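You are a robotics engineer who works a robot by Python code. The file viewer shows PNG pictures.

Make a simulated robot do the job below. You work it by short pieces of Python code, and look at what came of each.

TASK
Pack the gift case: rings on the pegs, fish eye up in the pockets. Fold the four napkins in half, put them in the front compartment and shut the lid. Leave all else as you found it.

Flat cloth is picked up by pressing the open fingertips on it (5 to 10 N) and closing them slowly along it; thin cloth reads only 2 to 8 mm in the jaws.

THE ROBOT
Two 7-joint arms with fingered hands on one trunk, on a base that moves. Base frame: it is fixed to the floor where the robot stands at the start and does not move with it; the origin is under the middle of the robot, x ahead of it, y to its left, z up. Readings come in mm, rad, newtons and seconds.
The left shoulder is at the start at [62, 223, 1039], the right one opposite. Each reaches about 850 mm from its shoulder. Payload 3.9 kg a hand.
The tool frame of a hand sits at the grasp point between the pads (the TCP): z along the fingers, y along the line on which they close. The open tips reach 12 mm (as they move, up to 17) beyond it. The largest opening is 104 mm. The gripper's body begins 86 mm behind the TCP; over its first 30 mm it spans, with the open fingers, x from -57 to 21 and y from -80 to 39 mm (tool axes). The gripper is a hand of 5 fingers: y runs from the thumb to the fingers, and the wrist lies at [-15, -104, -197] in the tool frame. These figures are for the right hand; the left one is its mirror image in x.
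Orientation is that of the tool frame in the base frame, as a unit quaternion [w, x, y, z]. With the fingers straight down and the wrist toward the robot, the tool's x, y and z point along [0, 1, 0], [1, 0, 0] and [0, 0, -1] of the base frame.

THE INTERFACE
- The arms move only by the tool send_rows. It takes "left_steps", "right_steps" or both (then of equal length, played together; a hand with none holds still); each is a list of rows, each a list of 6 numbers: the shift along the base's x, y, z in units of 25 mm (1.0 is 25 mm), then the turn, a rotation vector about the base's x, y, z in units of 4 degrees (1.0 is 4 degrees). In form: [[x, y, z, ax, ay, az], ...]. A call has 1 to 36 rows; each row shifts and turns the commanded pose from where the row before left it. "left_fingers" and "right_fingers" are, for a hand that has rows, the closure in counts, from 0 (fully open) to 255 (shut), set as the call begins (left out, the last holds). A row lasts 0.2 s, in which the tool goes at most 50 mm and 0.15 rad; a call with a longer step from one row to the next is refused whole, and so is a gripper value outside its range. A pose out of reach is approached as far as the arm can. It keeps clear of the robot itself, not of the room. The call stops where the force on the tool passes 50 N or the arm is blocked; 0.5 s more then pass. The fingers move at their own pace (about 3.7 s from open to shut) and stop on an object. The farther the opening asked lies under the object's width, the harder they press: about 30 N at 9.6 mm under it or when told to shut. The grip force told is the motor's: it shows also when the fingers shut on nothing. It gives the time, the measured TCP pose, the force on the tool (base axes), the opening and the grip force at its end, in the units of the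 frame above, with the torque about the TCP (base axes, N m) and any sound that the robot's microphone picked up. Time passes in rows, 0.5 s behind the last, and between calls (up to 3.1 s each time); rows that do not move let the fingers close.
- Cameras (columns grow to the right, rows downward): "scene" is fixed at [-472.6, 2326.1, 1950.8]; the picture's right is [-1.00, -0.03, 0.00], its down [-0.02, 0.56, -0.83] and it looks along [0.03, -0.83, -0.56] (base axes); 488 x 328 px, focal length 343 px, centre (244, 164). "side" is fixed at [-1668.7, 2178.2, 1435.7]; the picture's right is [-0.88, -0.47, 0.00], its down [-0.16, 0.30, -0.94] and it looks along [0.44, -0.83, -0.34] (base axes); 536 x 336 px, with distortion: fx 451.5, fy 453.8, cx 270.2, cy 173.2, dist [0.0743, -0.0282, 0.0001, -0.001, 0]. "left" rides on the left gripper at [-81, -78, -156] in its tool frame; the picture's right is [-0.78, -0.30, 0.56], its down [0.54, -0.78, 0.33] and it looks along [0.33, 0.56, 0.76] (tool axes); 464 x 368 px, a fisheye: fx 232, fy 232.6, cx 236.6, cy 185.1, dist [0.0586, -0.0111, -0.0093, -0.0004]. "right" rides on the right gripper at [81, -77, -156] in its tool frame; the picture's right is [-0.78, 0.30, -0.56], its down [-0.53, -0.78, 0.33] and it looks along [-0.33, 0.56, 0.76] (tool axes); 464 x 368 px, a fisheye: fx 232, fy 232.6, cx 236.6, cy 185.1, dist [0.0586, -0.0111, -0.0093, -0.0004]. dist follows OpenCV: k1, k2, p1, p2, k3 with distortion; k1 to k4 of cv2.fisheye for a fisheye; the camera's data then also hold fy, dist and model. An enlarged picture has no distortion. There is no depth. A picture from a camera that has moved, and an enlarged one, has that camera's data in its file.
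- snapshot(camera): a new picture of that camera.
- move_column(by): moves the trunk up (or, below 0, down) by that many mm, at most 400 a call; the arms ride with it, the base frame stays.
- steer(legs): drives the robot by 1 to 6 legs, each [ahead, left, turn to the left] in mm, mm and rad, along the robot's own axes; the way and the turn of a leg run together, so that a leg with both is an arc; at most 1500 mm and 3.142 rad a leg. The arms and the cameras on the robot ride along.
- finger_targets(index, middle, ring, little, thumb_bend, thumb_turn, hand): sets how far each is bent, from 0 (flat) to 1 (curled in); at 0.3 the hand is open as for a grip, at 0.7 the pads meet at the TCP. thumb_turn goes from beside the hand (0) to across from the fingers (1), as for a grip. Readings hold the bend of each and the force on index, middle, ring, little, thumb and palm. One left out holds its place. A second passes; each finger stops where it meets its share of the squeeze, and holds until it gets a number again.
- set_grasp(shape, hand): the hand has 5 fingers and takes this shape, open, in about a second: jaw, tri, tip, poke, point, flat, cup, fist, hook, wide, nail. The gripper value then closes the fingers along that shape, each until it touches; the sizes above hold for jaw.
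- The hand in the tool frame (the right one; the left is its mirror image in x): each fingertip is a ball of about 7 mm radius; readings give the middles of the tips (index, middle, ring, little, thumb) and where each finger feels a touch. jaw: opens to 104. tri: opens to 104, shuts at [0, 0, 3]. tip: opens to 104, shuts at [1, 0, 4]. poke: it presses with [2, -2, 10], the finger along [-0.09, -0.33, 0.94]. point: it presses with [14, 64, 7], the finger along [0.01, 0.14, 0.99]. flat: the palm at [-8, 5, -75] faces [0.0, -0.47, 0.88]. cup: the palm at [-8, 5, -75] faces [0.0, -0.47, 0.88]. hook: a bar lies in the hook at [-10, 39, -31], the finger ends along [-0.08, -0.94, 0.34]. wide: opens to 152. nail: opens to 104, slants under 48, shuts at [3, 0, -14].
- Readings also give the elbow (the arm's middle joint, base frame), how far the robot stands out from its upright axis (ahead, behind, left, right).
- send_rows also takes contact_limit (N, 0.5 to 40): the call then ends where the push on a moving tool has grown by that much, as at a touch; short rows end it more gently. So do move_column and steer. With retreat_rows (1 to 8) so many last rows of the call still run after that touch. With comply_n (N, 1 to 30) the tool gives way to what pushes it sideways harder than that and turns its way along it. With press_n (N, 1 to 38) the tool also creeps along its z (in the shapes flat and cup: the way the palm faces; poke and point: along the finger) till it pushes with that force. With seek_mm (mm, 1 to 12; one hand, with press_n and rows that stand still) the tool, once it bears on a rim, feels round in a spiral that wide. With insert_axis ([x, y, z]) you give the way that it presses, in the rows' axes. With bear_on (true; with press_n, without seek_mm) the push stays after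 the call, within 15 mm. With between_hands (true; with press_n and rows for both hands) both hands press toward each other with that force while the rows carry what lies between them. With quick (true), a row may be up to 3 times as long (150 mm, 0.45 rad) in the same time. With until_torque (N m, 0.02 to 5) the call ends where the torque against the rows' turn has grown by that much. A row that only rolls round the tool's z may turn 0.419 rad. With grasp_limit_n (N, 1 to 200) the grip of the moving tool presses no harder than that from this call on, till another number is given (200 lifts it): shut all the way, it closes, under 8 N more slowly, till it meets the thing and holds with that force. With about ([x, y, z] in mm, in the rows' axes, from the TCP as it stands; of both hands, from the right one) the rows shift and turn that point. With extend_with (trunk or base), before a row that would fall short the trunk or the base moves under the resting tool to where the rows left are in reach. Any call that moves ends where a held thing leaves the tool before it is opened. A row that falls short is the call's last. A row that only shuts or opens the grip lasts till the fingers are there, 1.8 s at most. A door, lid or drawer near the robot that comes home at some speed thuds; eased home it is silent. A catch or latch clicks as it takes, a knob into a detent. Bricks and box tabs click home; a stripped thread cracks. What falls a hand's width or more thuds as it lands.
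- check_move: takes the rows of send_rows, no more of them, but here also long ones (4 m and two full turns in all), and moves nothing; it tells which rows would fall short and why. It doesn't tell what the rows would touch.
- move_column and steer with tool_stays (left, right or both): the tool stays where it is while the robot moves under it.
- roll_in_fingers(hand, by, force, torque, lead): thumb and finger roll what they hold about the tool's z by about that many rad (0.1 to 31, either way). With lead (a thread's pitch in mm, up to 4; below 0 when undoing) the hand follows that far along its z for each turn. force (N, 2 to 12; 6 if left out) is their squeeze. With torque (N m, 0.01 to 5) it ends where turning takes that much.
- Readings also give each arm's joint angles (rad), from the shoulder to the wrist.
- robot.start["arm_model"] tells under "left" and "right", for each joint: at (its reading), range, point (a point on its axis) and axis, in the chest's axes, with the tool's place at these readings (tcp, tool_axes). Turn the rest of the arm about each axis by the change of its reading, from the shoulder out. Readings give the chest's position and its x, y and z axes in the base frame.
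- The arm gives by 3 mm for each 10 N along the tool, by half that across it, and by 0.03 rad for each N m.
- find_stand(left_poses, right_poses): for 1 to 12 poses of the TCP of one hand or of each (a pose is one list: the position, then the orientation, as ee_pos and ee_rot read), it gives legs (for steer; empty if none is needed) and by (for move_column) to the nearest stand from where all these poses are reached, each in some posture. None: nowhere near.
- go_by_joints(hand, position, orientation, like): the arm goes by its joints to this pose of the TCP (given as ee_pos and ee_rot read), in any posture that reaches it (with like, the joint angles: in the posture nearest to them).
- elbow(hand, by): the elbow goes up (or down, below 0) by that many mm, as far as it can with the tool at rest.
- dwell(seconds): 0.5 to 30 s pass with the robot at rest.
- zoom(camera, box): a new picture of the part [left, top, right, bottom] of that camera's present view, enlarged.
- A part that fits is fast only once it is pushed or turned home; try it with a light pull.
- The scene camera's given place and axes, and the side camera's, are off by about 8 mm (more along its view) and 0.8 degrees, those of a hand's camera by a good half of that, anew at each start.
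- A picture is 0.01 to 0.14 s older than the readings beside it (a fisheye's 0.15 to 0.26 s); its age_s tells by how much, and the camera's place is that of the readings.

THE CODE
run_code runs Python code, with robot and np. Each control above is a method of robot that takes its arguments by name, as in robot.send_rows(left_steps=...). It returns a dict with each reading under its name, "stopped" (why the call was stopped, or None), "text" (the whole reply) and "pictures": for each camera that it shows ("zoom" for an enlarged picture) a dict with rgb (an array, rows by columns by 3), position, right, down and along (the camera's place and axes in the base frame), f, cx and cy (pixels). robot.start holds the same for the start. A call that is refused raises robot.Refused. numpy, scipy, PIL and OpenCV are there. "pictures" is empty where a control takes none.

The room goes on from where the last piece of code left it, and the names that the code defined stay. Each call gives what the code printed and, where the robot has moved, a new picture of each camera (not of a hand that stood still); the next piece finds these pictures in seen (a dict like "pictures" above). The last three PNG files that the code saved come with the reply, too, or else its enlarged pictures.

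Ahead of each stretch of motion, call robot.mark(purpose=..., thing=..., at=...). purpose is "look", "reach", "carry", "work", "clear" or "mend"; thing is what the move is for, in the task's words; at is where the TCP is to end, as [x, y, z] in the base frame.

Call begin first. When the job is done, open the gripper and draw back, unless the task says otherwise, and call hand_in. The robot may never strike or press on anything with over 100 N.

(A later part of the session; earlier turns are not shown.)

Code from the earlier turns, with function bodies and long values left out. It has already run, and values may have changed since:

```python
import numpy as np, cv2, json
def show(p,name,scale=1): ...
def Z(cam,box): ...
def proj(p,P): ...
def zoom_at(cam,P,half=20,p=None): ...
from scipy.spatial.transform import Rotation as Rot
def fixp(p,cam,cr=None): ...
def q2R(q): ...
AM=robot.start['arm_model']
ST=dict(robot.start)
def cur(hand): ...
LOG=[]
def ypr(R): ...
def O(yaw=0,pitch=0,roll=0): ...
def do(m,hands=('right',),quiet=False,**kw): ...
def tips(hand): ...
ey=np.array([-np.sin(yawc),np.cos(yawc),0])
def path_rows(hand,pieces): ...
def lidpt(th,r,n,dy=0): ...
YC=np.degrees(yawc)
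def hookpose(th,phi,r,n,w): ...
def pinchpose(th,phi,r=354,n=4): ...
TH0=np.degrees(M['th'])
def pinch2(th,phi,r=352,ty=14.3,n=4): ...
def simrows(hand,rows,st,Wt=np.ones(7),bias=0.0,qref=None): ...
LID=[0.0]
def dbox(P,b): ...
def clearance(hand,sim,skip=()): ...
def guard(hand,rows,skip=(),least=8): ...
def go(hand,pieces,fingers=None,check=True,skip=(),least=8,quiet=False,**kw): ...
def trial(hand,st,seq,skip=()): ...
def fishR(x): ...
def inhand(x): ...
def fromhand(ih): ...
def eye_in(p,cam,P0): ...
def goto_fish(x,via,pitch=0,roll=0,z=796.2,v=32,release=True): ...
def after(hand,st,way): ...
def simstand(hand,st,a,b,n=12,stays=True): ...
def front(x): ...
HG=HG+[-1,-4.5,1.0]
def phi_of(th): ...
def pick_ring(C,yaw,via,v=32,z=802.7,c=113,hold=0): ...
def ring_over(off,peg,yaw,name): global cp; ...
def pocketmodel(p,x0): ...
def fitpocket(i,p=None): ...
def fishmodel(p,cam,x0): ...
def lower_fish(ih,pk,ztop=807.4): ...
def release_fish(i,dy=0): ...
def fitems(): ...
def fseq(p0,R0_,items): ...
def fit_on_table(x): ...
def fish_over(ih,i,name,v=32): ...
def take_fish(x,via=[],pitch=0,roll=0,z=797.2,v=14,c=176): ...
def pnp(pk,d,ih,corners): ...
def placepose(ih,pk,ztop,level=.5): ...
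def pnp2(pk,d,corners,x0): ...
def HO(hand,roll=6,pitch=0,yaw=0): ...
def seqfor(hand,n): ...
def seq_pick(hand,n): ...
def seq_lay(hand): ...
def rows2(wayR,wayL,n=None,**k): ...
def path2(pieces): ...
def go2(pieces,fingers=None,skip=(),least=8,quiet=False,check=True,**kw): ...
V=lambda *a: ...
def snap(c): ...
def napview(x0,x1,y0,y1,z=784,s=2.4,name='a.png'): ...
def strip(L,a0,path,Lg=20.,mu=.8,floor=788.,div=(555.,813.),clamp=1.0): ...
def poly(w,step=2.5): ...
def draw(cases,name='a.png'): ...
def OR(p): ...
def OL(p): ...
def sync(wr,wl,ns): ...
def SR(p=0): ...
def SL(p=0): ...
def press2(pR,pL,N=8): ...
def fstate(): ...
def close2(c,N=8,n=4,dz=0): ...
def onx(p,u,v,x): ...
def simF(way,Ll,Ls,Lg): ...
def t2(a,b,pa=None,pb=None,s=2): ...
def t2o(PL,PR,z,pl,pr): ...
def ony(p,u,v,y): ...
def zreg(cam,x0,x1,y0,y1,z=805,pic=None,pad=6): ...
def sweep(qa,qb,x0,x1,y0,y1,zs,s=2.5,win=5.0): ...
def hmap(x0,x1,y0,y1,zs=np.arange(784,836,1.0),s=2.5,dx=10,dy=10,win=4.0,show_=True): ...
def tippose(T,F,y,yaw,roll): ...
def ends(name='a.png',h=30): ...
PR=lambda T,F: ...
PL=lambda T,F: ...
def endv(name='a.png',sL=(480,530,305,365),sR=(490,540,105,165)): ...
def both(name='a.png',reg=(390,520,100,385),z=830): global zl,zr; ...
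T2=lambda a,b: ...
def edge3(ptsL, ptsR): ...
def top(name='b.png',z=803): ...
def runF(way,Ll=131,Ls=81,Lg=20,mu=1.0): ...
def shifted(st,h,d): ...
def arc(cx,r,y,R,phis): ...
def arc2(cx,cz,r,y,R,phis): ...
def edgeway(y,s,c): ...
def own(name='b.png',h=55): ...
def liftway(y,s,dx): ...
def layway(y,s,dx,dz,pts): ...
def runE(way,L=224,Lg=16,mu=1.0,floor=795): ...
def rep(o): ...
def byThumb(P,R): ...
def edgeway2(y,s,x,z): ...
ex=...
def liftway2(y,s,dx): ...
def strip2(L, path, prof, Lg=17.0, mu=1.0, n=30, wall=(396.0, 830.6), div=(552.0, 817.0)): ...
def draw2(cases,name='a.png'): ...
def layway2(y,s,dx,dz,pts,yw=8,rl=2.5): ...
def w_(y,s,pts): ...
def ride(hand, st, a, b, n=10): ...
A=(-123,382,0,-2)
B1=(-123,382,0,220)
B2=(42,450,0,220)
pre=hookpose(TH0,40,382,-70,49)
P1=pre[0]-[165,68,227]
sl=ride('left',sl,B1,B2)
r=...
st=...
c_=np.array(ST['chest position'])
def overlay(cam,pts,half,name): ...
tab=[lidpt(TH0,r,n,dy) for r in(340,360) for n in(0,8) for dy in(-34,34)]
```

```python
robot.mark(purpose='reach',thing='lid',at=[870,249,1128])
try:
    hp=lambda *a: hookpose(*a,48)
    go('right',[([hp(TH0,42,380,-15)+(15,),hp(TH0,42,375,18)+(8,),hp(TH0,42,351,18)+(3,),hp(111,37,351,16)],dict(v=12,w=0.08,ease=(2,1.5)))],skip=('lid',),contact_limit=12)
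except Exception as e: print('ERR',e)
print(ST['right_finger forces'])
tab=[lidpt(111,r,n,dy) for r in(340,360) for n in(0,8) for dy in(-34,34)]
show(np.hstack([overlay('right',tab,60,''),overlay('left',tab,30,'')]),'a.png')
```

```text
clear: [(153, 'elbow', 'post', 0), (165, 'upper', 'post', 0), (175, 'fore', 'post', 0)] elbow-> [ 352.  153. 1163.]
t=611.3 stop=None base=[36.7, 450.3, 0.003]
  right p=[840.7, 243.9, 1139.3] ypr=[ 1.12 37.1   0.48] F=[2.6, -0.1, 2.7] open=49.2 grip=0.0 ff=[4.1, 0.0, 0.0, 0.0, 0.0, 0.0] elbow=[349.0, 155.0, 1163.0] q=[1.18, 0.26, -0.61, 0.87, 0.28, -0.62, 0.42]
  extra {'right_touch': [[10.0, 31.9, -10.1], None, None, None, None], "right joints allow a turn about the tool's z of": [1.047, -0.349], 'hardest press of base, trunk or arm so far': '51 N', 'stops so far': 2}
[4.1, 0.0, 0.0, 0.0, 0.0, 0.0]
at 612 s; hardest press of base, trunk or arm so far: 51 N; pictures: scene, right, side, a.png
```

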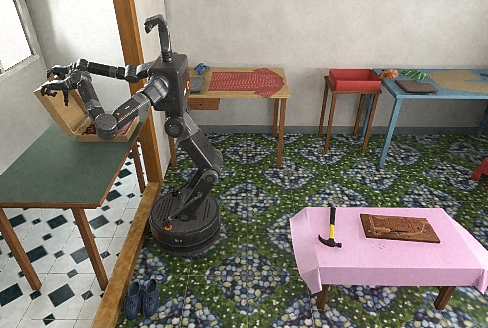

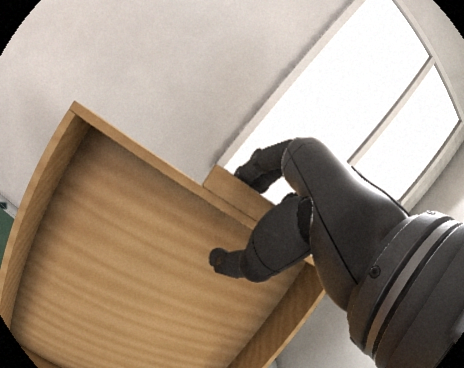

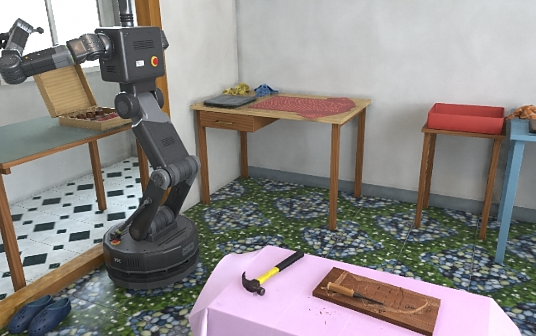

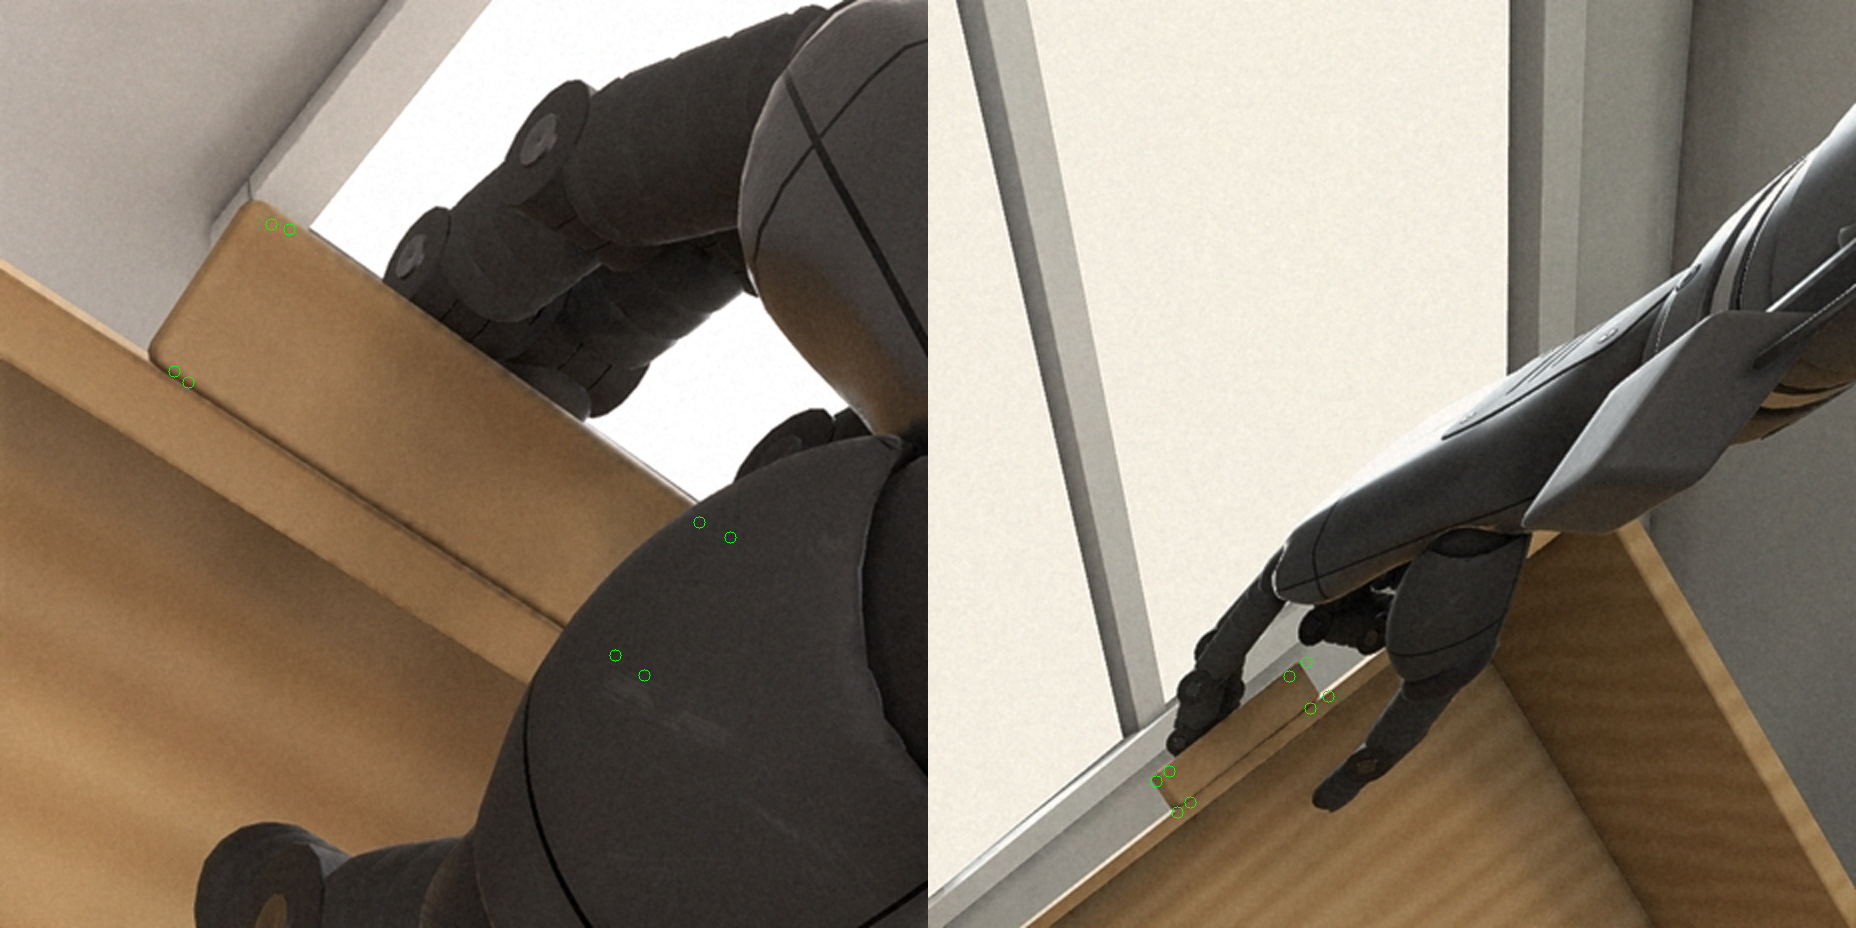

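```python
robot.mark(purpose='work',thing='lid',at=[722,241,1186])
try:
    way=[hookpose(t,np.interp(t,[92,111],[15,37]),351,np.interp(t,[92,111],[13,16]),49) for t in(107,102,97,92)]
    go('right',[(way,dict(v=16,n=10,ease=(2,1.5)))],skip=('lid',))
    go('right',[([pinchpose(88.6,17,352.5)],dict(n=7,ease=(1,1))),('hold',3)],fingers=255,skip=('lid',),grasp_limit_n=8)
except Exception as e: print('ERR',e)
print(ST['right_finger forces'],ST['right_fingertips'])
tab=[lidpt(88.6,r,n,dy) for r in(340,360) for n in(0,8) for dy in(-34,34)]
show(np.hstack([overlay('right',tab,60,''),overlay('left',tab,30,'')]),'a.png')
r=LOG[17][2]; print('before',r['right_finger forces'],r['right_fingertips'],r.get('right_touch'))
```

```text
clear: [(138, 'elbow', 'post', 9), (150, 'upper', 'post', 9), (160, 'fore', 'post', 9)] elbow-> [ 342.  109. 1174.]
t=614.0 stop=None base=[36.6, 450.3, 0.003]
  right p=[718.8, 240.4, 1176.6] ypr=[ 2.17 14.71 -0.36] F=[0.6, 0.4, 0.2] open=49.0 grip=0.0 ff=[0.5, 0.3, 0.0, 0.0, 0.0, 0.0] elbow=[338.0, 106.0, 1178.0] q=[1.2, 0.42, -0.61, 1.32, 0.54, -1.36, 0.4]
  extra {'right_touch': [[9.5, 25.9, 3.3], None, None, None, None], "right joints allow a turn about the tool's z of": [1.571, -1.222], 'hardest press of base, trunk or arm so far': '51 N', 'stops so far': 2}
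  clear: [(134, 'elbow', 'post', 6), (146, 'upper', 'post', 6), (156, 'fore', 'post', 6)] elbow-> [ 340.  105. 1177.]
t=616.6 stop=None base=[36.7, 450.3, 0.003]
  right p=[720.9, 241.4, 1187.0] ypr=[ 1.55 16.83  0.02] F=[0.4, 0.4, -0.2] open=30.5 grip=0.1 ff=[0.6, 0.3, 0.1, 0.1, 0.1, 0.0] elbow=[338.0, 105.0, 1178.0] q=[1.2, 0.42, -0.61, 1.34, 0.52, -1.35, 0.42]
  extra {'left_mean force': [0.38, 0.65, -0.12], 'right_mean force': [0.35, 0.27, -0.12], 'right_touch': [[9.1, 25.3, 2.5], None, None, None, None], "right joints allow a turn about the tool's z of": [1.571, -1.396], 'hardest press of base, trunk or arm so far': '51 N', 'stops so far': 2}
[0.6, 0.3, 0.1, 0.1, 0.1, 0.0] [[8.5, 30.7, 3.9], [-8.5, 32.1, 4.1], [-24.3, -7.6, -56.2], [-35.8, -8.9, -62.2], [-0.6, -12.0, 2.8]]
Traceback (most recent call last):
  File "code262", line 9, in <module>
    show(np.hstack([overlay('right',tab,60,''),overlay('left',tab,30,'')]),'a.png')
                                               ~~~~~~~^^^^^^^^^^^^^^^^^^
  File "code260", line 6, in overlay
    C_=np.mean(pts,0); p=fixp(snap(cam),cam); u,v=proj(p,C_); z=fixp(Z(cam,[int(max(0,u-half)),int(max(0,v-half)),int(max(0,u-half))+2*half,int(max(0,v-half))+2*half]),cam)
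                                                                     ~^^^^^^^^^^^^^^^^^^^^^^^^^^^^^^^^^^^^^^^^^^^^^^^^^^^^^^^^^^^^^^^^^^^^^^^^^^^^^^^^^^^^^^^^^^^^^^^^^
  File "code2", line 8, in Z
    return robot.zoom(camera=cam,box=box)['pictures']['zoom']
           ~~~~~~~~~~^^^^^^^^^^^^^^^^^^^^
Refused: 492 is not a number from 0 to 464
at 617 s; hardest press of base, trunk or arm so far: 51 N; pictures: scene, right, side, 1399_zoom.png
```

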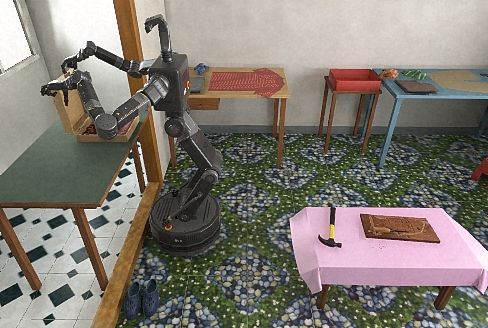

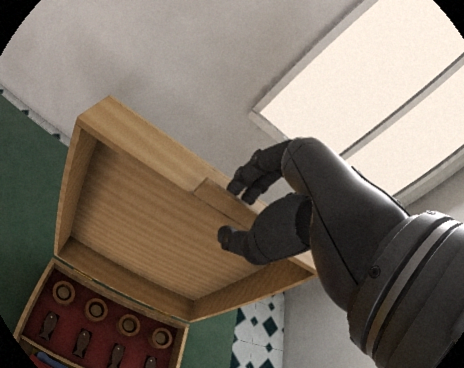

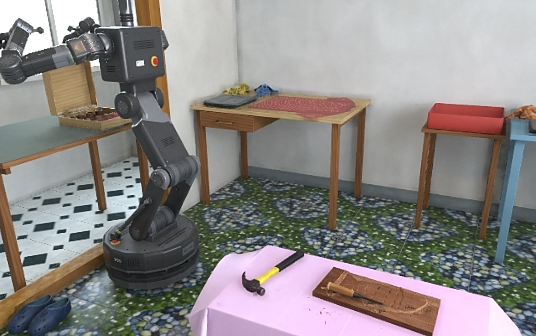

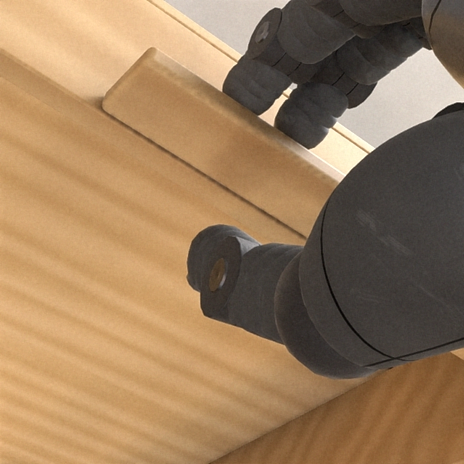

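```python
for i in (16,17,18,19,20):
    r=LOG[i][2]; print(i,r['right_opening'],r['right_finger_force'],r['right_finger forces'],np.array(r['right_fingertips'])[[0,1,4]].tolist(),r.get('right_touch'),r['right_force'],r.get('right_finger bends',''))
print([k for k in ST if k.startswith('right')])
p=snap('right'); print({k:v for k,v in robot.snapshot(camera='right').items() if k in('right_opening','right_fingertips','right_finger forces','t')})
own('a.png',70)
```

```text
16 49.0 0.0 [0.6, 0.1, 0.0, 0.0, 0.1, 0.0] [[9.4, 31.1, 3.4], [-8.7, 31.8, 4.0], [0.6, -32.4, 3.8]] [[8.8, 24.9, 1.6], None, None, None, None] [0.5, 0.0, -0.3] 
17 21.8 6.9 [0.3, 0.6, 0.0, 0.0, 0.1, 0.0] [[8.0, 31.7, 4.2], [-8.7, 30.8, 4.8], [0.0, -5.1, 2.9]] [None, [-8.5, 24.8, 1.4], None, None, None] [0.6, 0.1, -0.1] 
18 14.0 7.8 [1.4, 2.4, 0.0, 0.0, 4.9, 0.1] [[7.7, 23.4, 4.1], [-9.2, 23.3, 2.8], [1.4, 5.7, 1.6]] [[7.8, 16.3, 1.5], [-9.4, 17.2, 1.3], None, None, [1.1, 10.0, 1.9]] [-1.8, -0.4, -0.3] 
19 12.5 8.2 [3.1, 1.5, 0.0, 0.0, 5.3, 0.0] [[8.2, 21.8, 4.3], [-9.2, 21.5, 3.8], [0.2, 3.2, 1.5]] [[8.7, 20.9, 8.5], [-9.7, 17.3, 5.0], None, None, [0.9, 8.7, -0.6]] [-2.4, -1.9, -1.2] 
20 13.0 8.3 [4.4, 2.7, 0.0, 0.1, 5.0, 0.0] [[7.9, 24.4, 4.3], [-9.4, 23.5, 3.5], [0.6, 5.0, 1.3]] [[8.3, 20.9, 7.8], [-9.1, 19.9, 5.3], None, None, [1.5, 10.2, 0.5]] [-1.6, -2.3, -1.1] 
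['right_ee_pos', 'right_ee_rot', 'right_force', 'right_wrist_torque', 'right_opening', 'right_finger_force', 'right_shape', 'right_bend', 'right_finger forces', 'right_fingertips', 'right_joint angles', 'right_elbow', "right joints allow a turn about the tool's z of", 'right_mean force', 'right_touch', 'right_still pressing with']
{}
at 619 s; hardest press of base, trunk or arm so far: 51 N; pictures: a.png
```

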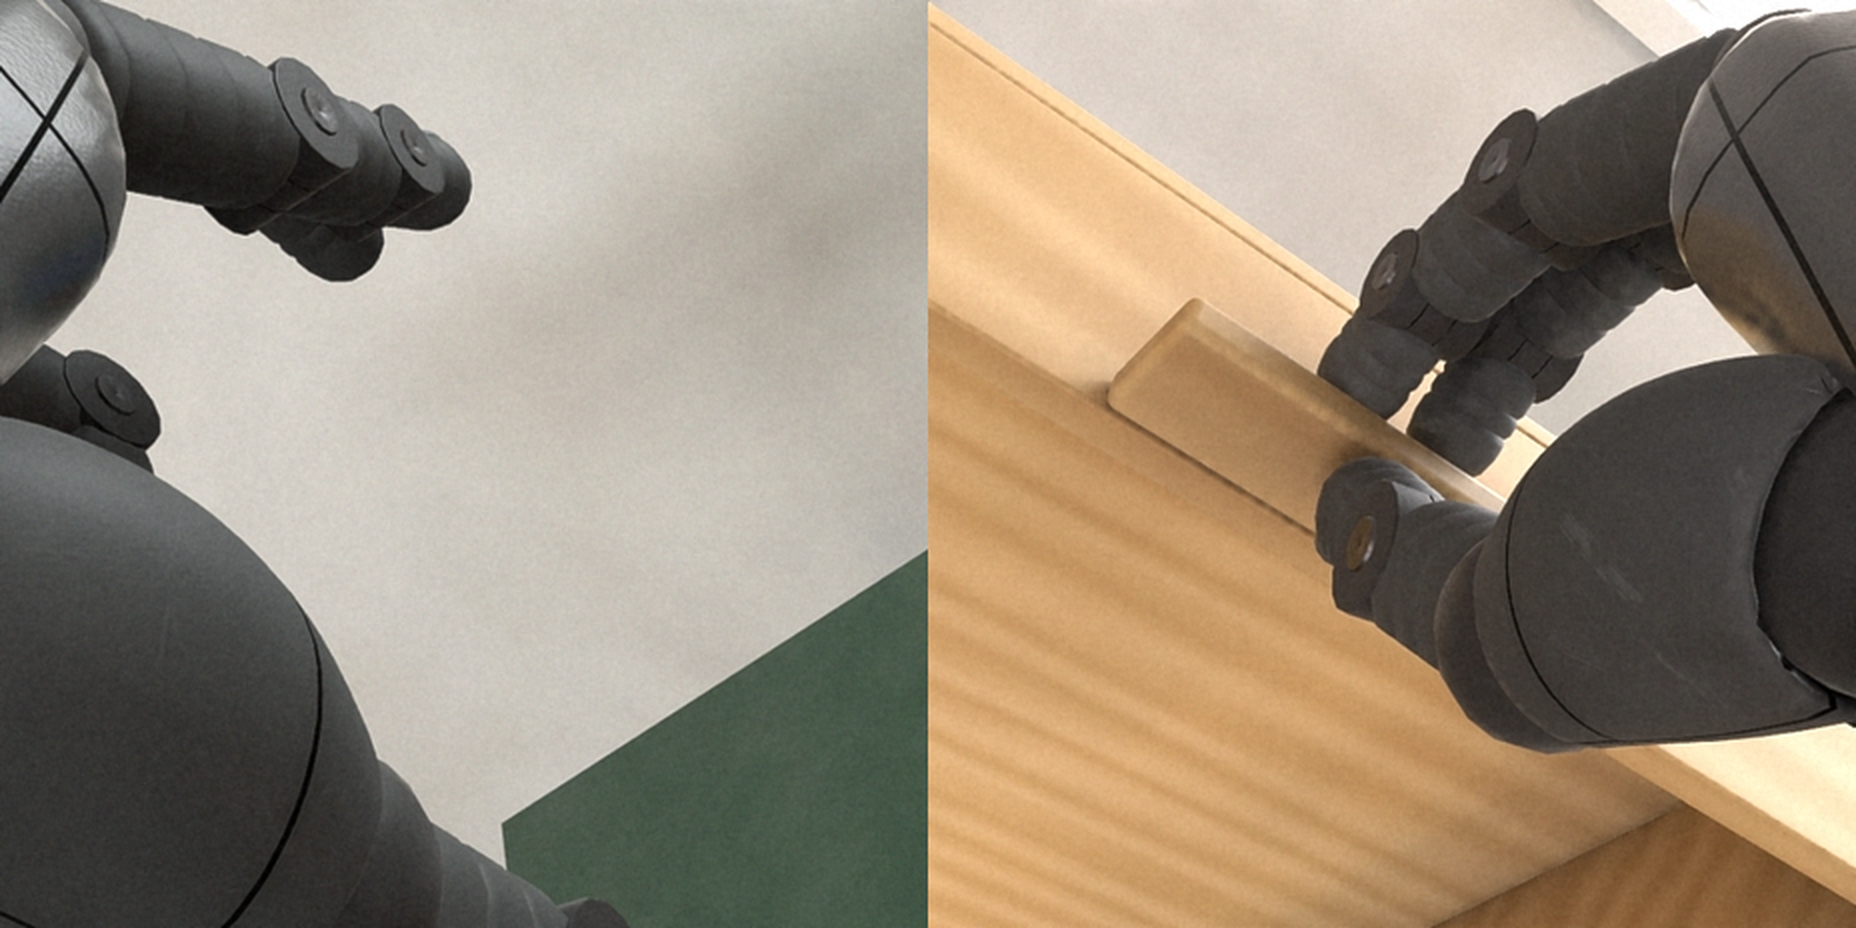

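```python
def polar(p,R,ty=14.3):
    d=p+R@np.array([0,ty,2.8])-HG; a=-(d@ex); b=d[2]; rho=np.hypot(a,b); r=np.sqrt(rho**2-16); th=np.degrees(np.arctan2(b,a)-np.arctan2(4,r)); return round(th,1),round(r,1),round(ypr(R)[1]),round(d@ey,1)
print('now',polar(*cur('right')))
for i in (18,19,20):
    r0=LOG[i-1][2]; p=np.array(r0['right_ee_pos'],float); R=q2R(r0['right_ee_rot']); out=[]
    for row in LOG[i][1]['right_steps']:
        p=p+np.array(row[:3])*25; R=Rot.from_rotvec(np.radians(np.array(row[3:])*4)).as_matrix()@R; out.append(tuple(map(float,polar(p,R))))
    r1=LOG[i][2]; print(i,out[::2],'measured',polar(np.array(r1['right_ee_pos']),q2R(r1['right_ee_rot'])))
ths=[85,79,73,67,61,53,45,37,28,20,12,4]
phi=lambda t: float(np.interp(t,[0,20,45,61,85,91],[76,75,62,43,19,17]))
rr=lambda t: float(np.interp(t,[0,61,85,91],[352,351,351,354]))
way=[pinch2(t,phi(t),rr(t))+(10,) for t in ths]
rows=path_rows('right',[(way,dict(v=20,w=0.08,ease=(2.5,3)))]); print(len(rows))
print(robot.check_move(right_steps=rows)['text']); guard('right',rows,('lid',))
sim=simrows('right',rows,ST)
for s_ in sim[::3]: print(s_[2].round(),s_[0].round(2),s_[1][3].round())
```

```text
now (np.float64(90.8), np.float64(357.0), 17, np.float64(0.7))
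18 [(90.6, 354.1, 17.0, 4.0), (87.1, 349.0, 17.0, 4.5), (82.8, 349.0, 21.0, 4.5), (78.6, 349.0, 25.0, 4.5), (74.4, 349.1, 29.0, 4.5), (70.1, 349.5, 34.0, 4.5), (65.9, 349.8, 38.0, 4.5), (62.2, 350.2, 42.0, 4.5), (61.7, 350.4, 43.0, 4.5)] measured (np.float64(61.6), np.float64(351.9), 43, np.float64(4.2))
19 [(60.8, 351.4, 44.0, 4.2), (54.6, 350.3, 51.0, 4.5), (48.0, 350.3, 59.0, 4.5), (41.0, 350.3, 64.0, 4.5), (33.9, 350.3, 68.0, 4.5), (26.9, 350.3, 71.0, 4.5), (19.8, 350.4, 75.0, 4.5), (12.7, 350.5, 75.0, 4.5), (6.2, 350.4, 76.0, 4.5), (3.8, 350.8, 76.0, 4.5)] measured (np.float64(3.7), np.float64(351.4), 76, np.float64(4.7))
20 [(3.3, 351.3, 76.0, 4.7), (2.1, 351.0, 76.0, 4.6), (0.9, 350.9, 76.0, 4.5), (-0.2, 350.9, 76.0, 4.5), (-0.4, 350.9, 76.0, 4.5)] measured (np.float64(0.1), np.float64(352.2), 77, np.float64(4.9))
30
every row is in reach
right fingertips at the last pose, as now bent (base frame): [[377.0, 240.0, 868.0], [378.0, 222.0, 869.0], [305.0, 203.0, 858.0], [301.0, 191.0, 858.0], [370.0, 231.0, 851.0]]
  clear: [(84, 'palm', 'case', 29), (88, 'palm', 'table', 29), (104, 'elbow', 'post', 5)] elbow-> [-43.  87. 990.]
[ 717.  241. 1186.] [ 1.19  0.43 -0.61  1.37  0.52 -1.35  0.43] [ 339.  103. 1174.]
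[ 667.  239. 1177.] [ 1.04  0.54 -0.58  1.69  0.47 -1.38  0.54] [ 306.   69. 1139.]
[ 611.  237. 1162.] [ 0.8   0.66 -0.53  2.02  0.33 -1.31  0.69] [ 253.   34. 1100.]
[ 558.  236. 1138.] [ 0.51  0.76 -0.48  2.27  0.08 -1.18  0.84] [ 186.    9. 1068.]
[ 509.  234. 1106.] [ 0.12  0.77 -0.41  2.38 -0.37 -0.93  1.03] [  99.    5. 1035.]
[ 467.  233. 1066.] [-0.27  0.59 -0.28  2.34 -1.   -0.58  1.34] [  -4.   49. 1001.]
[ 431.  232. 1020.] [-0.49  0.4  -0.18  2.22 -1.82 -0.39  2.02] [-74. 103. 995.]
[402. 231. 969.] [-0.5   0.54 -0.36  2.02 -2.14 -0.75  2.37] [ -69.   65. 1013.]
[382. 231. 914.] [-0.46  0.54 -0.47  1.79 -2.29 -0.98  2.53] [ -60.   67. 1007.]
[371. 230. 860.] [-0.4   0.49 -0.54  1.56 -2.37 -1.12  2.64] [-47.  82. 994.]
at 621 s; hardest press of base, trunk or arm so far: 51 N; pictures: scene, right, side
```

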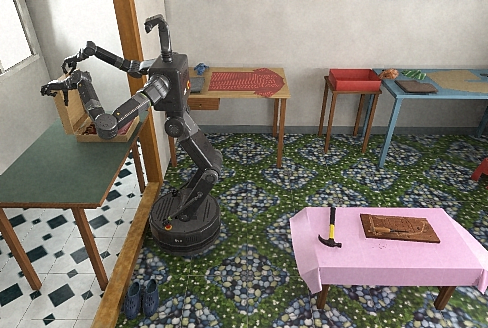

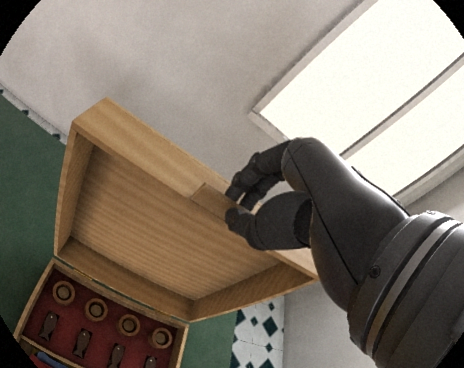

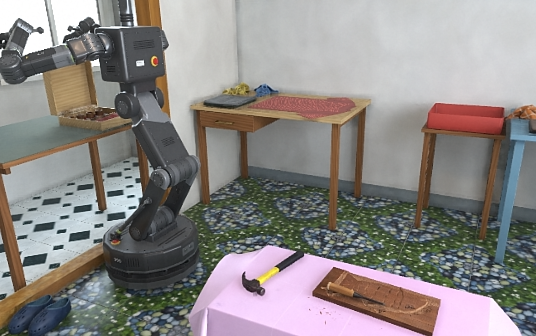

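```python
robot.mark(purpose='work',thing='lid',at=[550,236,1135])
try:
    way=[pinch2(90.5,17,354)+(3,),pinch2(87,17,349.5)+(6,)]+[pinch2(t,float(np.interp(t,[61.7,87],[43,17])),float(np.interp(t,[61.7,87],[350.4,349.2])))+(10,) for t in (81,75,68,61.7)]
    go('right',[(way,dict(v=16,w=0.07,ease=(3,2)))],skip=('lid',))
except Exception as e: print('ERR',e)
print(polar(*cur('right')),ST['right_finger forces'],np.array(ST['right_fingertips'])[[0,1,4]].tolist())
P=tips('right')[[0,1,4]].mean(0); p=fixp(snap('right'),'right'); u,v=proj(p,P); show(Z('right',[int(u-70),int(v-70),int(u+70),int(v+70)]),'a.png',2)
```

```text
clear: [(104, 'elbow', 'post', 6), (116, 'upper', 'post', 6), (126, 'fore', 'post', 6)] elbow-> [ 174.    7. 1062.]
t=625.0 stop=None base=[36.7, 450.3, 0.003]
  right p=[551.0, 235.9, 1134.7] ypr=[ 1.88 43.07 -0.13] F=[-2.2, -0.1, 0.4] open=15.2 grip=7.8 ff=[1.8, 1.6, 0.1, 0.0, 4.5, 0.0] elbow=[173.0, 9.0, 1060.0] q=[0.46, 0.76, -0.46, 2.29, 0.02, -1.13, 0.85]
  extra {'right_touch': [[8.5, 16.7, 2.2], [-8.9, 17.4, 1.8], None, None, [1.0, 10.4, 0.4]], "right joints allow a turn about the tool's z of": [1.745, -5.061], 'hardest press of base, trunk or arm so far': '51 N', 'stops so far': 2}
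(np.float64(61.7), np.float64(350.9), 43, np.float64(0.2)) [1.8, 1.6, 0.1, 0.0, 4.5, 0.0] [[8.1, 23.6, 4.0], [-9.2, 22.8, 2.7], [1.4, 4.9, -0.4]]
at 625 s; hardest press of base, trunk or arm so far: 51 N; pictures: scene, right, side, a.png
```

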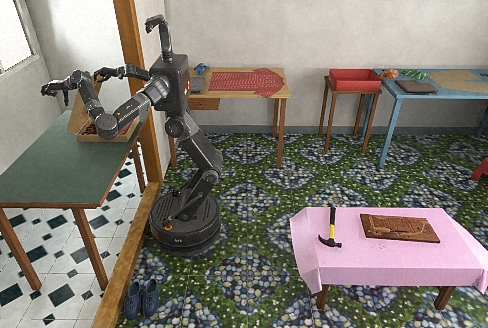

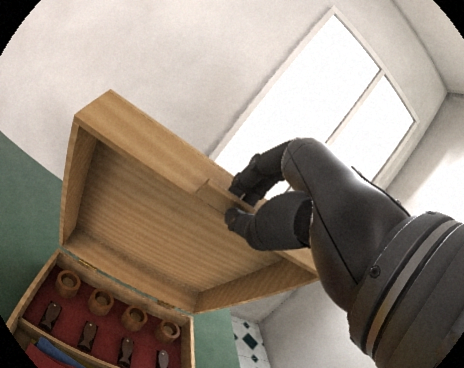

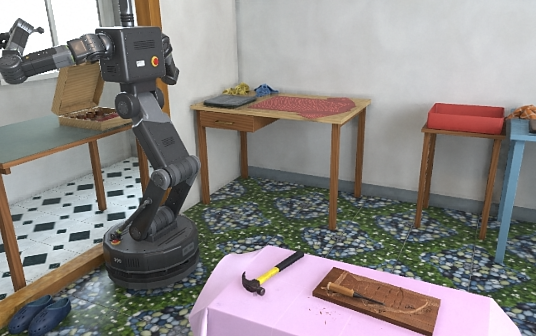

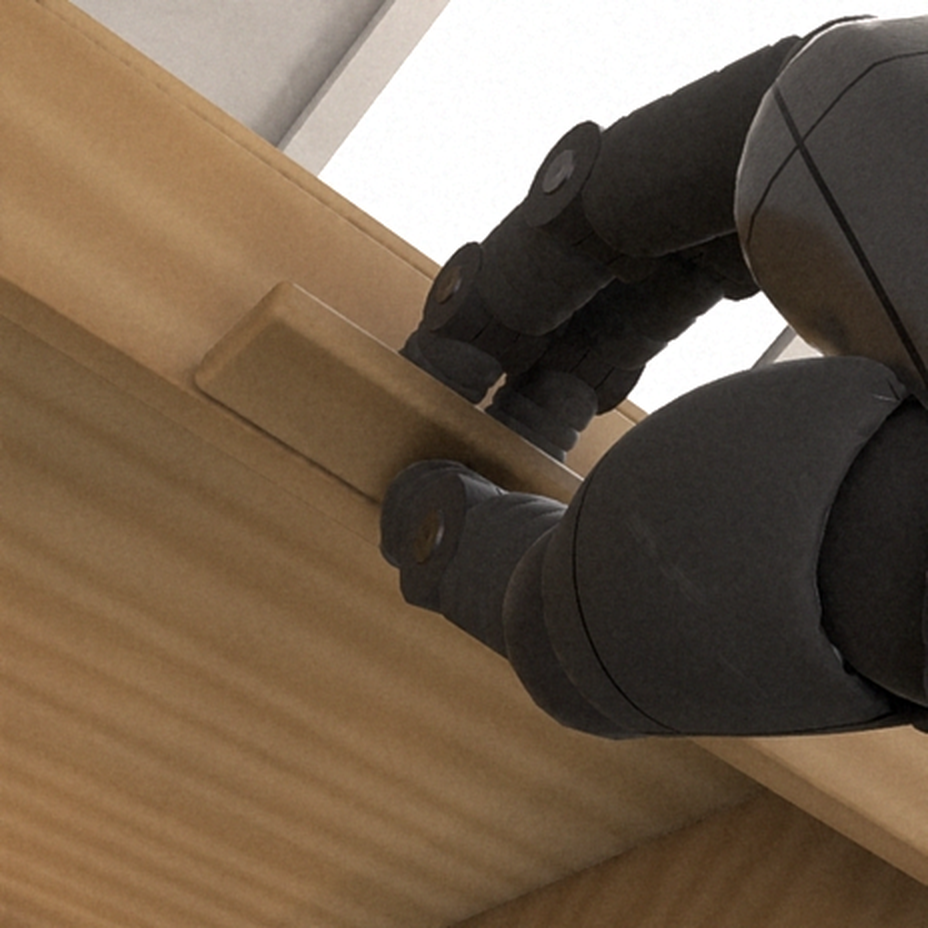

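```python
robot.mark(purpose='work',thing='lid',at=[370,230,845])
try:
    way=[pinch2(t,phi(t),350.6)+(10,) for t in (55,48,41,34,27,20,12,4)]
    go('right',[(way,dict(v=21,w=0.08,ease=(2,3)))],skip=('lid',))
except Exception as e: print('ERR',e)
print(polar(*cur('right')),ST['right_finger forces'],np.array(ST['right_fingertips'])[[0,1,4]].tolist())
show(snap('right'),'a.png',2); show(zoom_at('scene',V(520,240,850),25),'b.png',2)
```

```text
clear: [(82, 'palm', 'case', 19), (87, 'palm', 'table', 19), (105, 'wrist', 'table', 19)] elbow-> [-44.  88. 988.]
t=629.7 stop=None base=[36.7, 450.3, 0.003]
  right p=[370.4, 230.8, 846.6] ypr=[ 1.66 76.04  0.25] F=[-0.2, -0.5, -0.9] open=13.5 grip=8.0 ff=[1.4, 1.2, 0.0, 0.0, 5.2, 0.0] elbow=[-41.0, 86.0, 990.0] q=[-0.37, 0.48, -0.56, 1.49, -2.38, -1.16, 2.67]
  extra {'right_touch': [[8.4, 18.0, 4.8], [-8.8, 17.4, 4.1], None, None, [0.9, 9.2, 0.6]], "right joints allow a turn about the tool's z of": [0.873, -2.618], 'hardest press of base, trunk or arm so far': '51 N', 'stops so far': 2}
(np.float64(4.0), np.float64(350.8), 76, np.float64(0.4)) [1.4, 1.2, 0.0, 0.0, 5.2, 0.0] [[7.4, 22.5, 4.1], [-9.2, 22.8, 2.7], [0.9, 3.2, 0.5]]
at 630 s; hardest press of base, trunk or arm so far: 51 N; pictures: scene, right, side, a.png, b.png
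```

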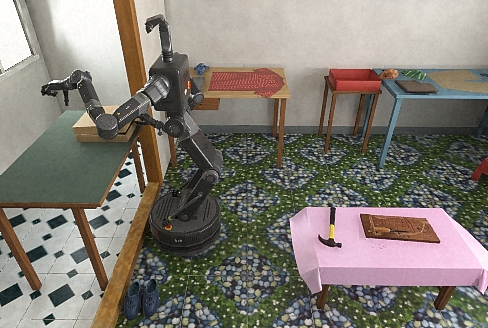

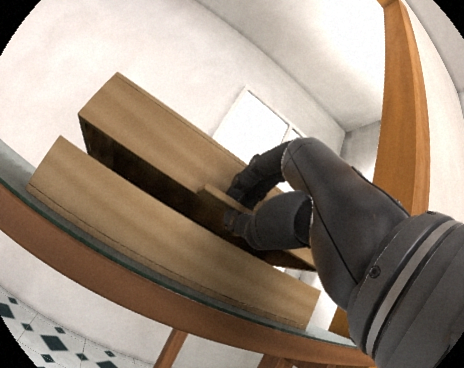

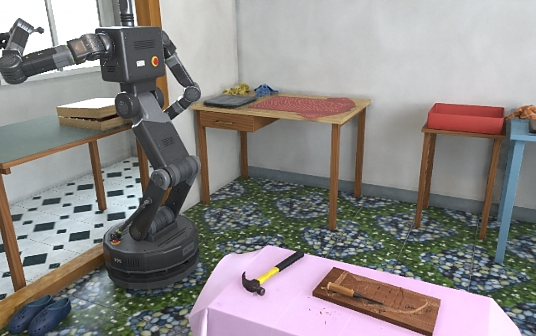

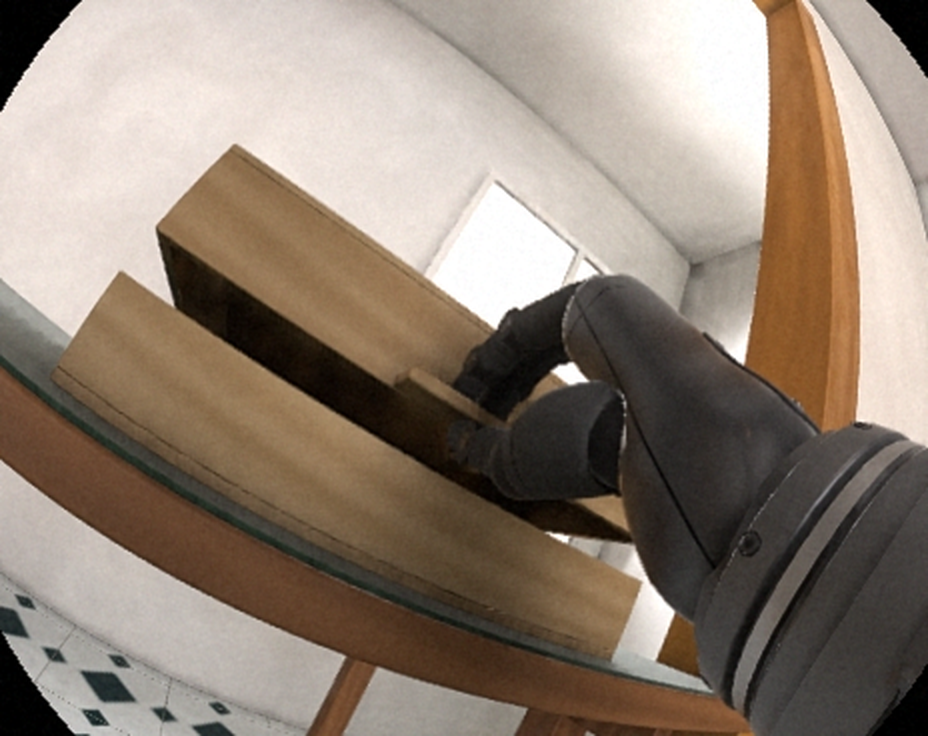

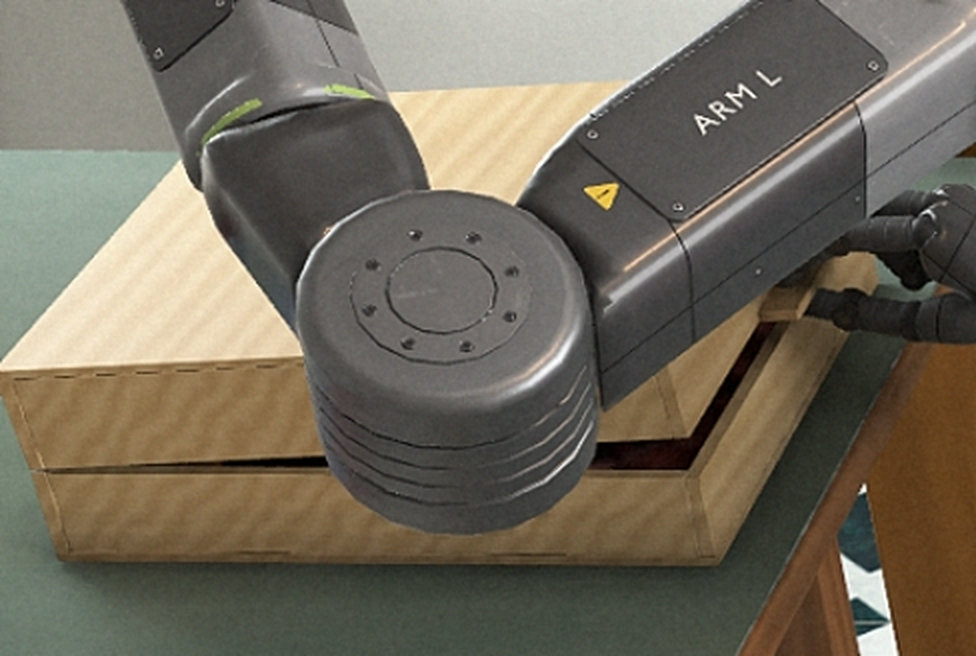

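```python
robot.mark(purpose='work',thing='lid',at=[368,231,821])
try:
    go('right',[([pinch2(2,76,351)+(3,),pinch2(-0.45,76,351)],dict(v=4,ease=(1,1.5))),('hold',2)],skip=('lid',),contact_limit=4)
except Exception as e: print('ERR',e)
print(polar(*cur('right')),ST['right_finger forces'],np.array(ST['right_fingertips'])[[0,1,4]].tolist())
print(LOG[-1][2]['text'][:400])
show(snap('right'),'a.png',2); show(zoom_at('scene',V(520,240,850),25),'b.png',2)
```

```text
clear: [(72, 'palm', 'table', 7), (74, 'palm', 'case', 7), (103, 'wrist', 'table', 8)] elbow-> [-30.  98. 980.]
t=633.0 stop=stopped in row 10 (right hand): the force on the tool changed by as much as was asked; the commanded pose now lies on the row's line, as far along as the tool got base=[36.7, 450.3, 0.003]
  right p=[368.7, 230.0, 822.4] ypr=[ 1.9  76.56 -0.06] F=[-0.3, 0.7, 1.3] open=14.5 grip=7.4 ff=[3.3, 3.0, 0.0, 0.1, 3.8, 0.1] elbow=[-23.0, 89.0, 983.0] q=[-0.3, 0.47, -0.65, 1.36, -2.35, -1.26, 2.7]
  extra {'left_mean force': [0.71, 0.69, 0.01], 'right_mean force': [-1.27, 0.45, 2.9], 'right_touch': [[8.5, 19.2, 5.0], [-8.2, 19.2, 5.4], None, None, [0.7, 11.5, -0.8]], "right joints allow a turn about the tool's z of": [0.698, -2.618], 'hardest press of base, trunk or arm so far': '51 N', 'stops so far': 2, 'stopped in row 10 (right hand)': "the force on the tool changed by as much as was asked; the commanded pose now lies on the row's line, as far along as the tool got"}
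(np.float64(0.0), np.float64(351.6), 77, np.float64(-0.3)) [3.3, 3.0, 0.0, 0.1, 3.8, 0.1] [[9.6, 25.1, 3.7], [-9.2, 23.4, 3.7], [0.7, 5.4, 0.4]]
t: 633.0
left_ee_pos: [572.4, 708.6, 1222.3]
left_ee_rot: [0.182, 0.713, 0.657, 0.165]
left_force: [0.6, 0.7, -0.1]
left_mean force: [0.71, 0.69, 0.01]
left_wrist_torque: [-0.08, 0.02, -0.13]
left_opening: 97.8
left_finger_force: 0.0
left_shape: tri
left_bend: [0.31, 0.3, 0.95, 0.96, 0.34, 0.97]
left_finger forces: [0.0, 0.0, 0.0, 0.0, 0.0, 0.0]
left_fingertips: [[-9.0, 56.9, 3.8], [7.5, 58.8, 3.5
at 634 s; hardest press of base, trunk or arm so far: 51 N; pictures: scene, right, side, a.png, b.png
```

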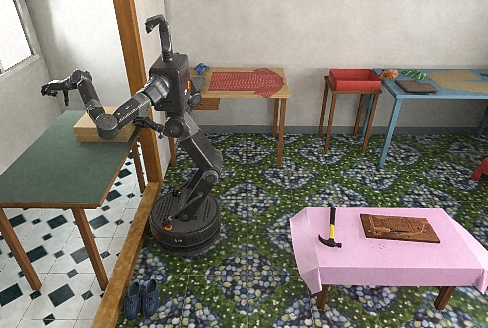

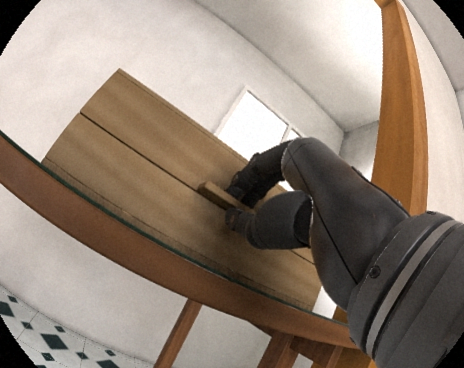

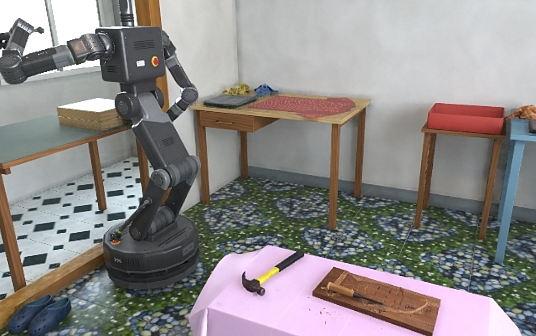

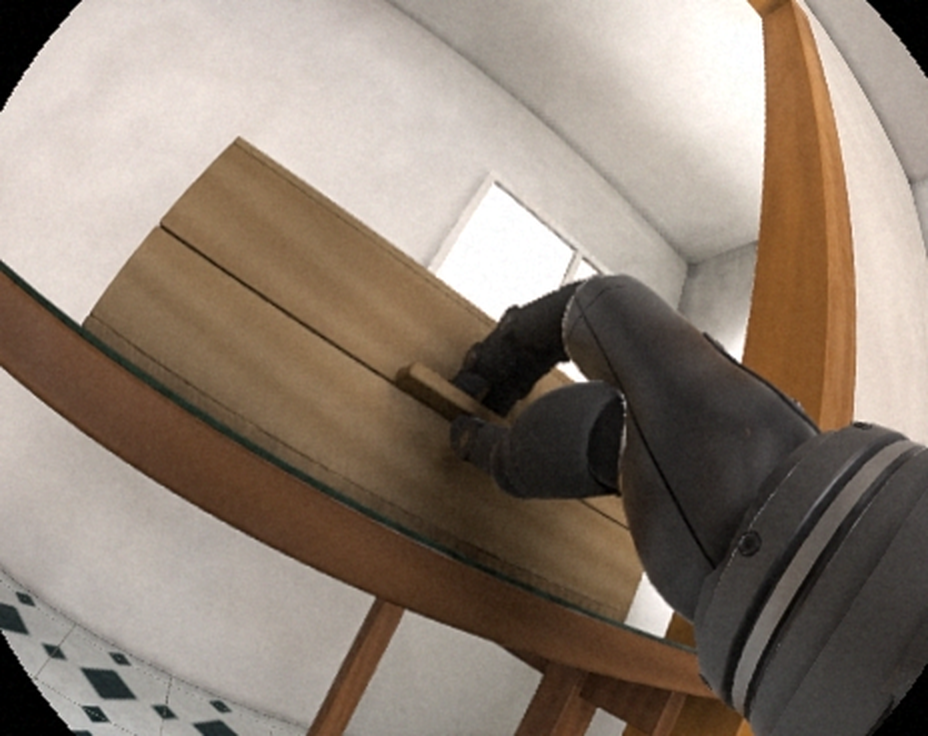

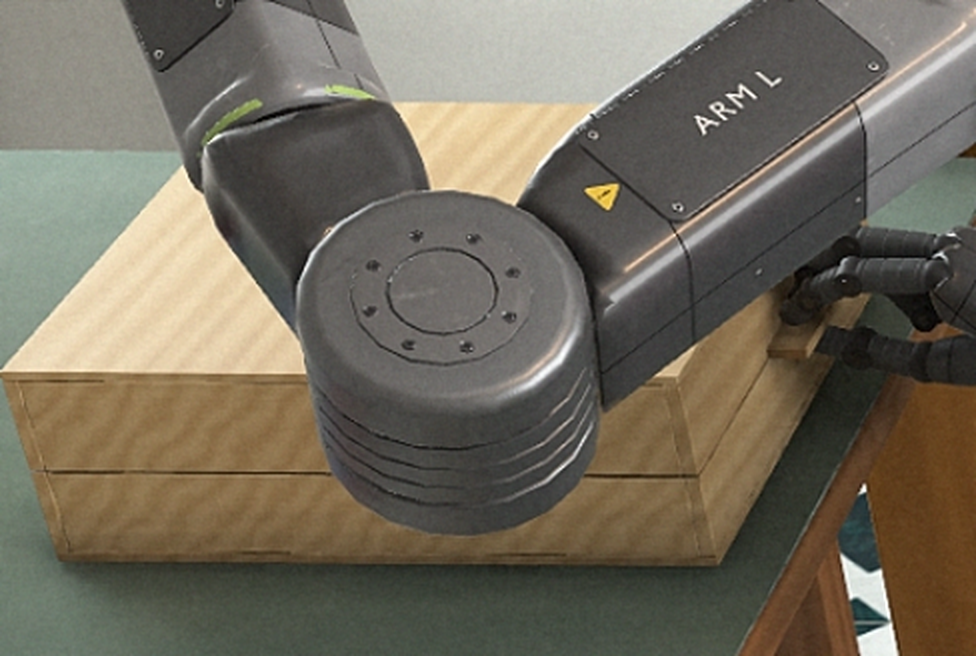

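```python
LID[0]=0
robot.mark(purpose='clear',thing='lid',at=[130,225,900])
try:
    p,R=cur('right')
    go('right',[('hold',2),([(p+[-8,0,1.5],R,3),(p+[-32,0,6],R)],dict(v=10,ease=(2,1)))],fingers=168,skip=('lid',))
    p,R=cur('right')
    go('right',[([(V(328,228,860),O(YC,74),15),(V(328,225,905),O(YC,70))],dict(v=11,ease=(1,2.5)))],fingers=0)
    do('steer',hands=('right','left'),legs=[[-220,0,0]])
except Exception as e: print('ERR',e)
show(zoom_at('scene',V(560,240,830),30),'a.png',2); show(zoom_at('side',V(560,240,830),35),'b.png',2); show(snap('right'),'c.png',2)
```

```text
clear: [(74, 'palm', 'table', 0), (75, 'palm', 'case', 0), (103, 'wrist', 'table', 1)] elbow-> [-45.  82. 992.]
t=637.0 stop=None base=[36.6, 450.3, 0.003]
  right p=[337.4, 229.6, 827.1] ypr=[ 1.68 76.4   0.23] F=[-0.9, -0.1, -0.9] open=36.0 grip=0.0 ff=[0.0, 0.1, 0.1, 0.0, 0.0, 0.1] elbow=[-43.0, 81.0, 993.0] q=[-0.37, 0.5, -0.66, 1.42, -2.35, -1.3, 2.67]
  extra {"right joints allow a turn about the tool's z of": [0.698, -2.618], 'hardest press of base, trunk or arm so far': '51 N', 'stops so far': 2}
  clear: [(103, 'palm', 'lid', 0), (104, 'palm', 'table', 0), (109, 'palm', 'case', 0)] elbow-> [ -85.   37. 1039.]
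t=639.4 stop=None base=[36.7, 450.3, 0.003]
  right p=[328.0, 225.1, 904.9] ypr=[ 2.2  70.19 -0.46] F=[-0.9, 0.0, -0.8] open=101.0 grip=0.0 ff=[0.0, 0.1, 0.1, 0.0, 0.1, 0.1] elbow=[-84.0, 37.0, 1040.0] q=[-0.58, 0.65, -0.54, 1.88, -2.19, -1.05, 2.44]
  extra {"right joints allow a turn about the tool's z of": [1.396, -2.618], 'hardest press of base, trunk or arm so far': '51 N', 'stops so far': 2}
t=642.0 stop=None base=[-180.6, 446.4, 0.003]
  right p=[109.1, 225.2, 904.7] ypr=[ 2.2  70.19 -0.46] F=[-0.7, -0.2, -0.9] open=101.0 grip=0.0 ff=[0.0, 0.0, 0.1, 0.1, 0.0, 0.0] elbow=[-302.0, 36.0, 1040.0] q=[-0.58, 0.65, -0.54, 1.88, -2.19, -1.05, 2.44]
  left p=[352.4, 708.3, 1222.7] ypr=[-4.59 28.36 -0.34] F=[0.5, 0.4, 0.2] open=97.8 grip=0.1 ff=[0.0, 0.0, 0.0, 0.1, 0.0, 0.0] elbow=[3.0, 939.0, 1193.0] q=[1.07, 0.98, -0.67, 2.07, 0.73, -1.28, 0.76]
  extra {'hardest press of base, trunk or arm so far': '51 N', 'stops so far': 2}
at 643 s; hardest press of base, trunk or arm so far: 51 N; pictures: scene, right, left, side, a.png, b.png, c.png
```

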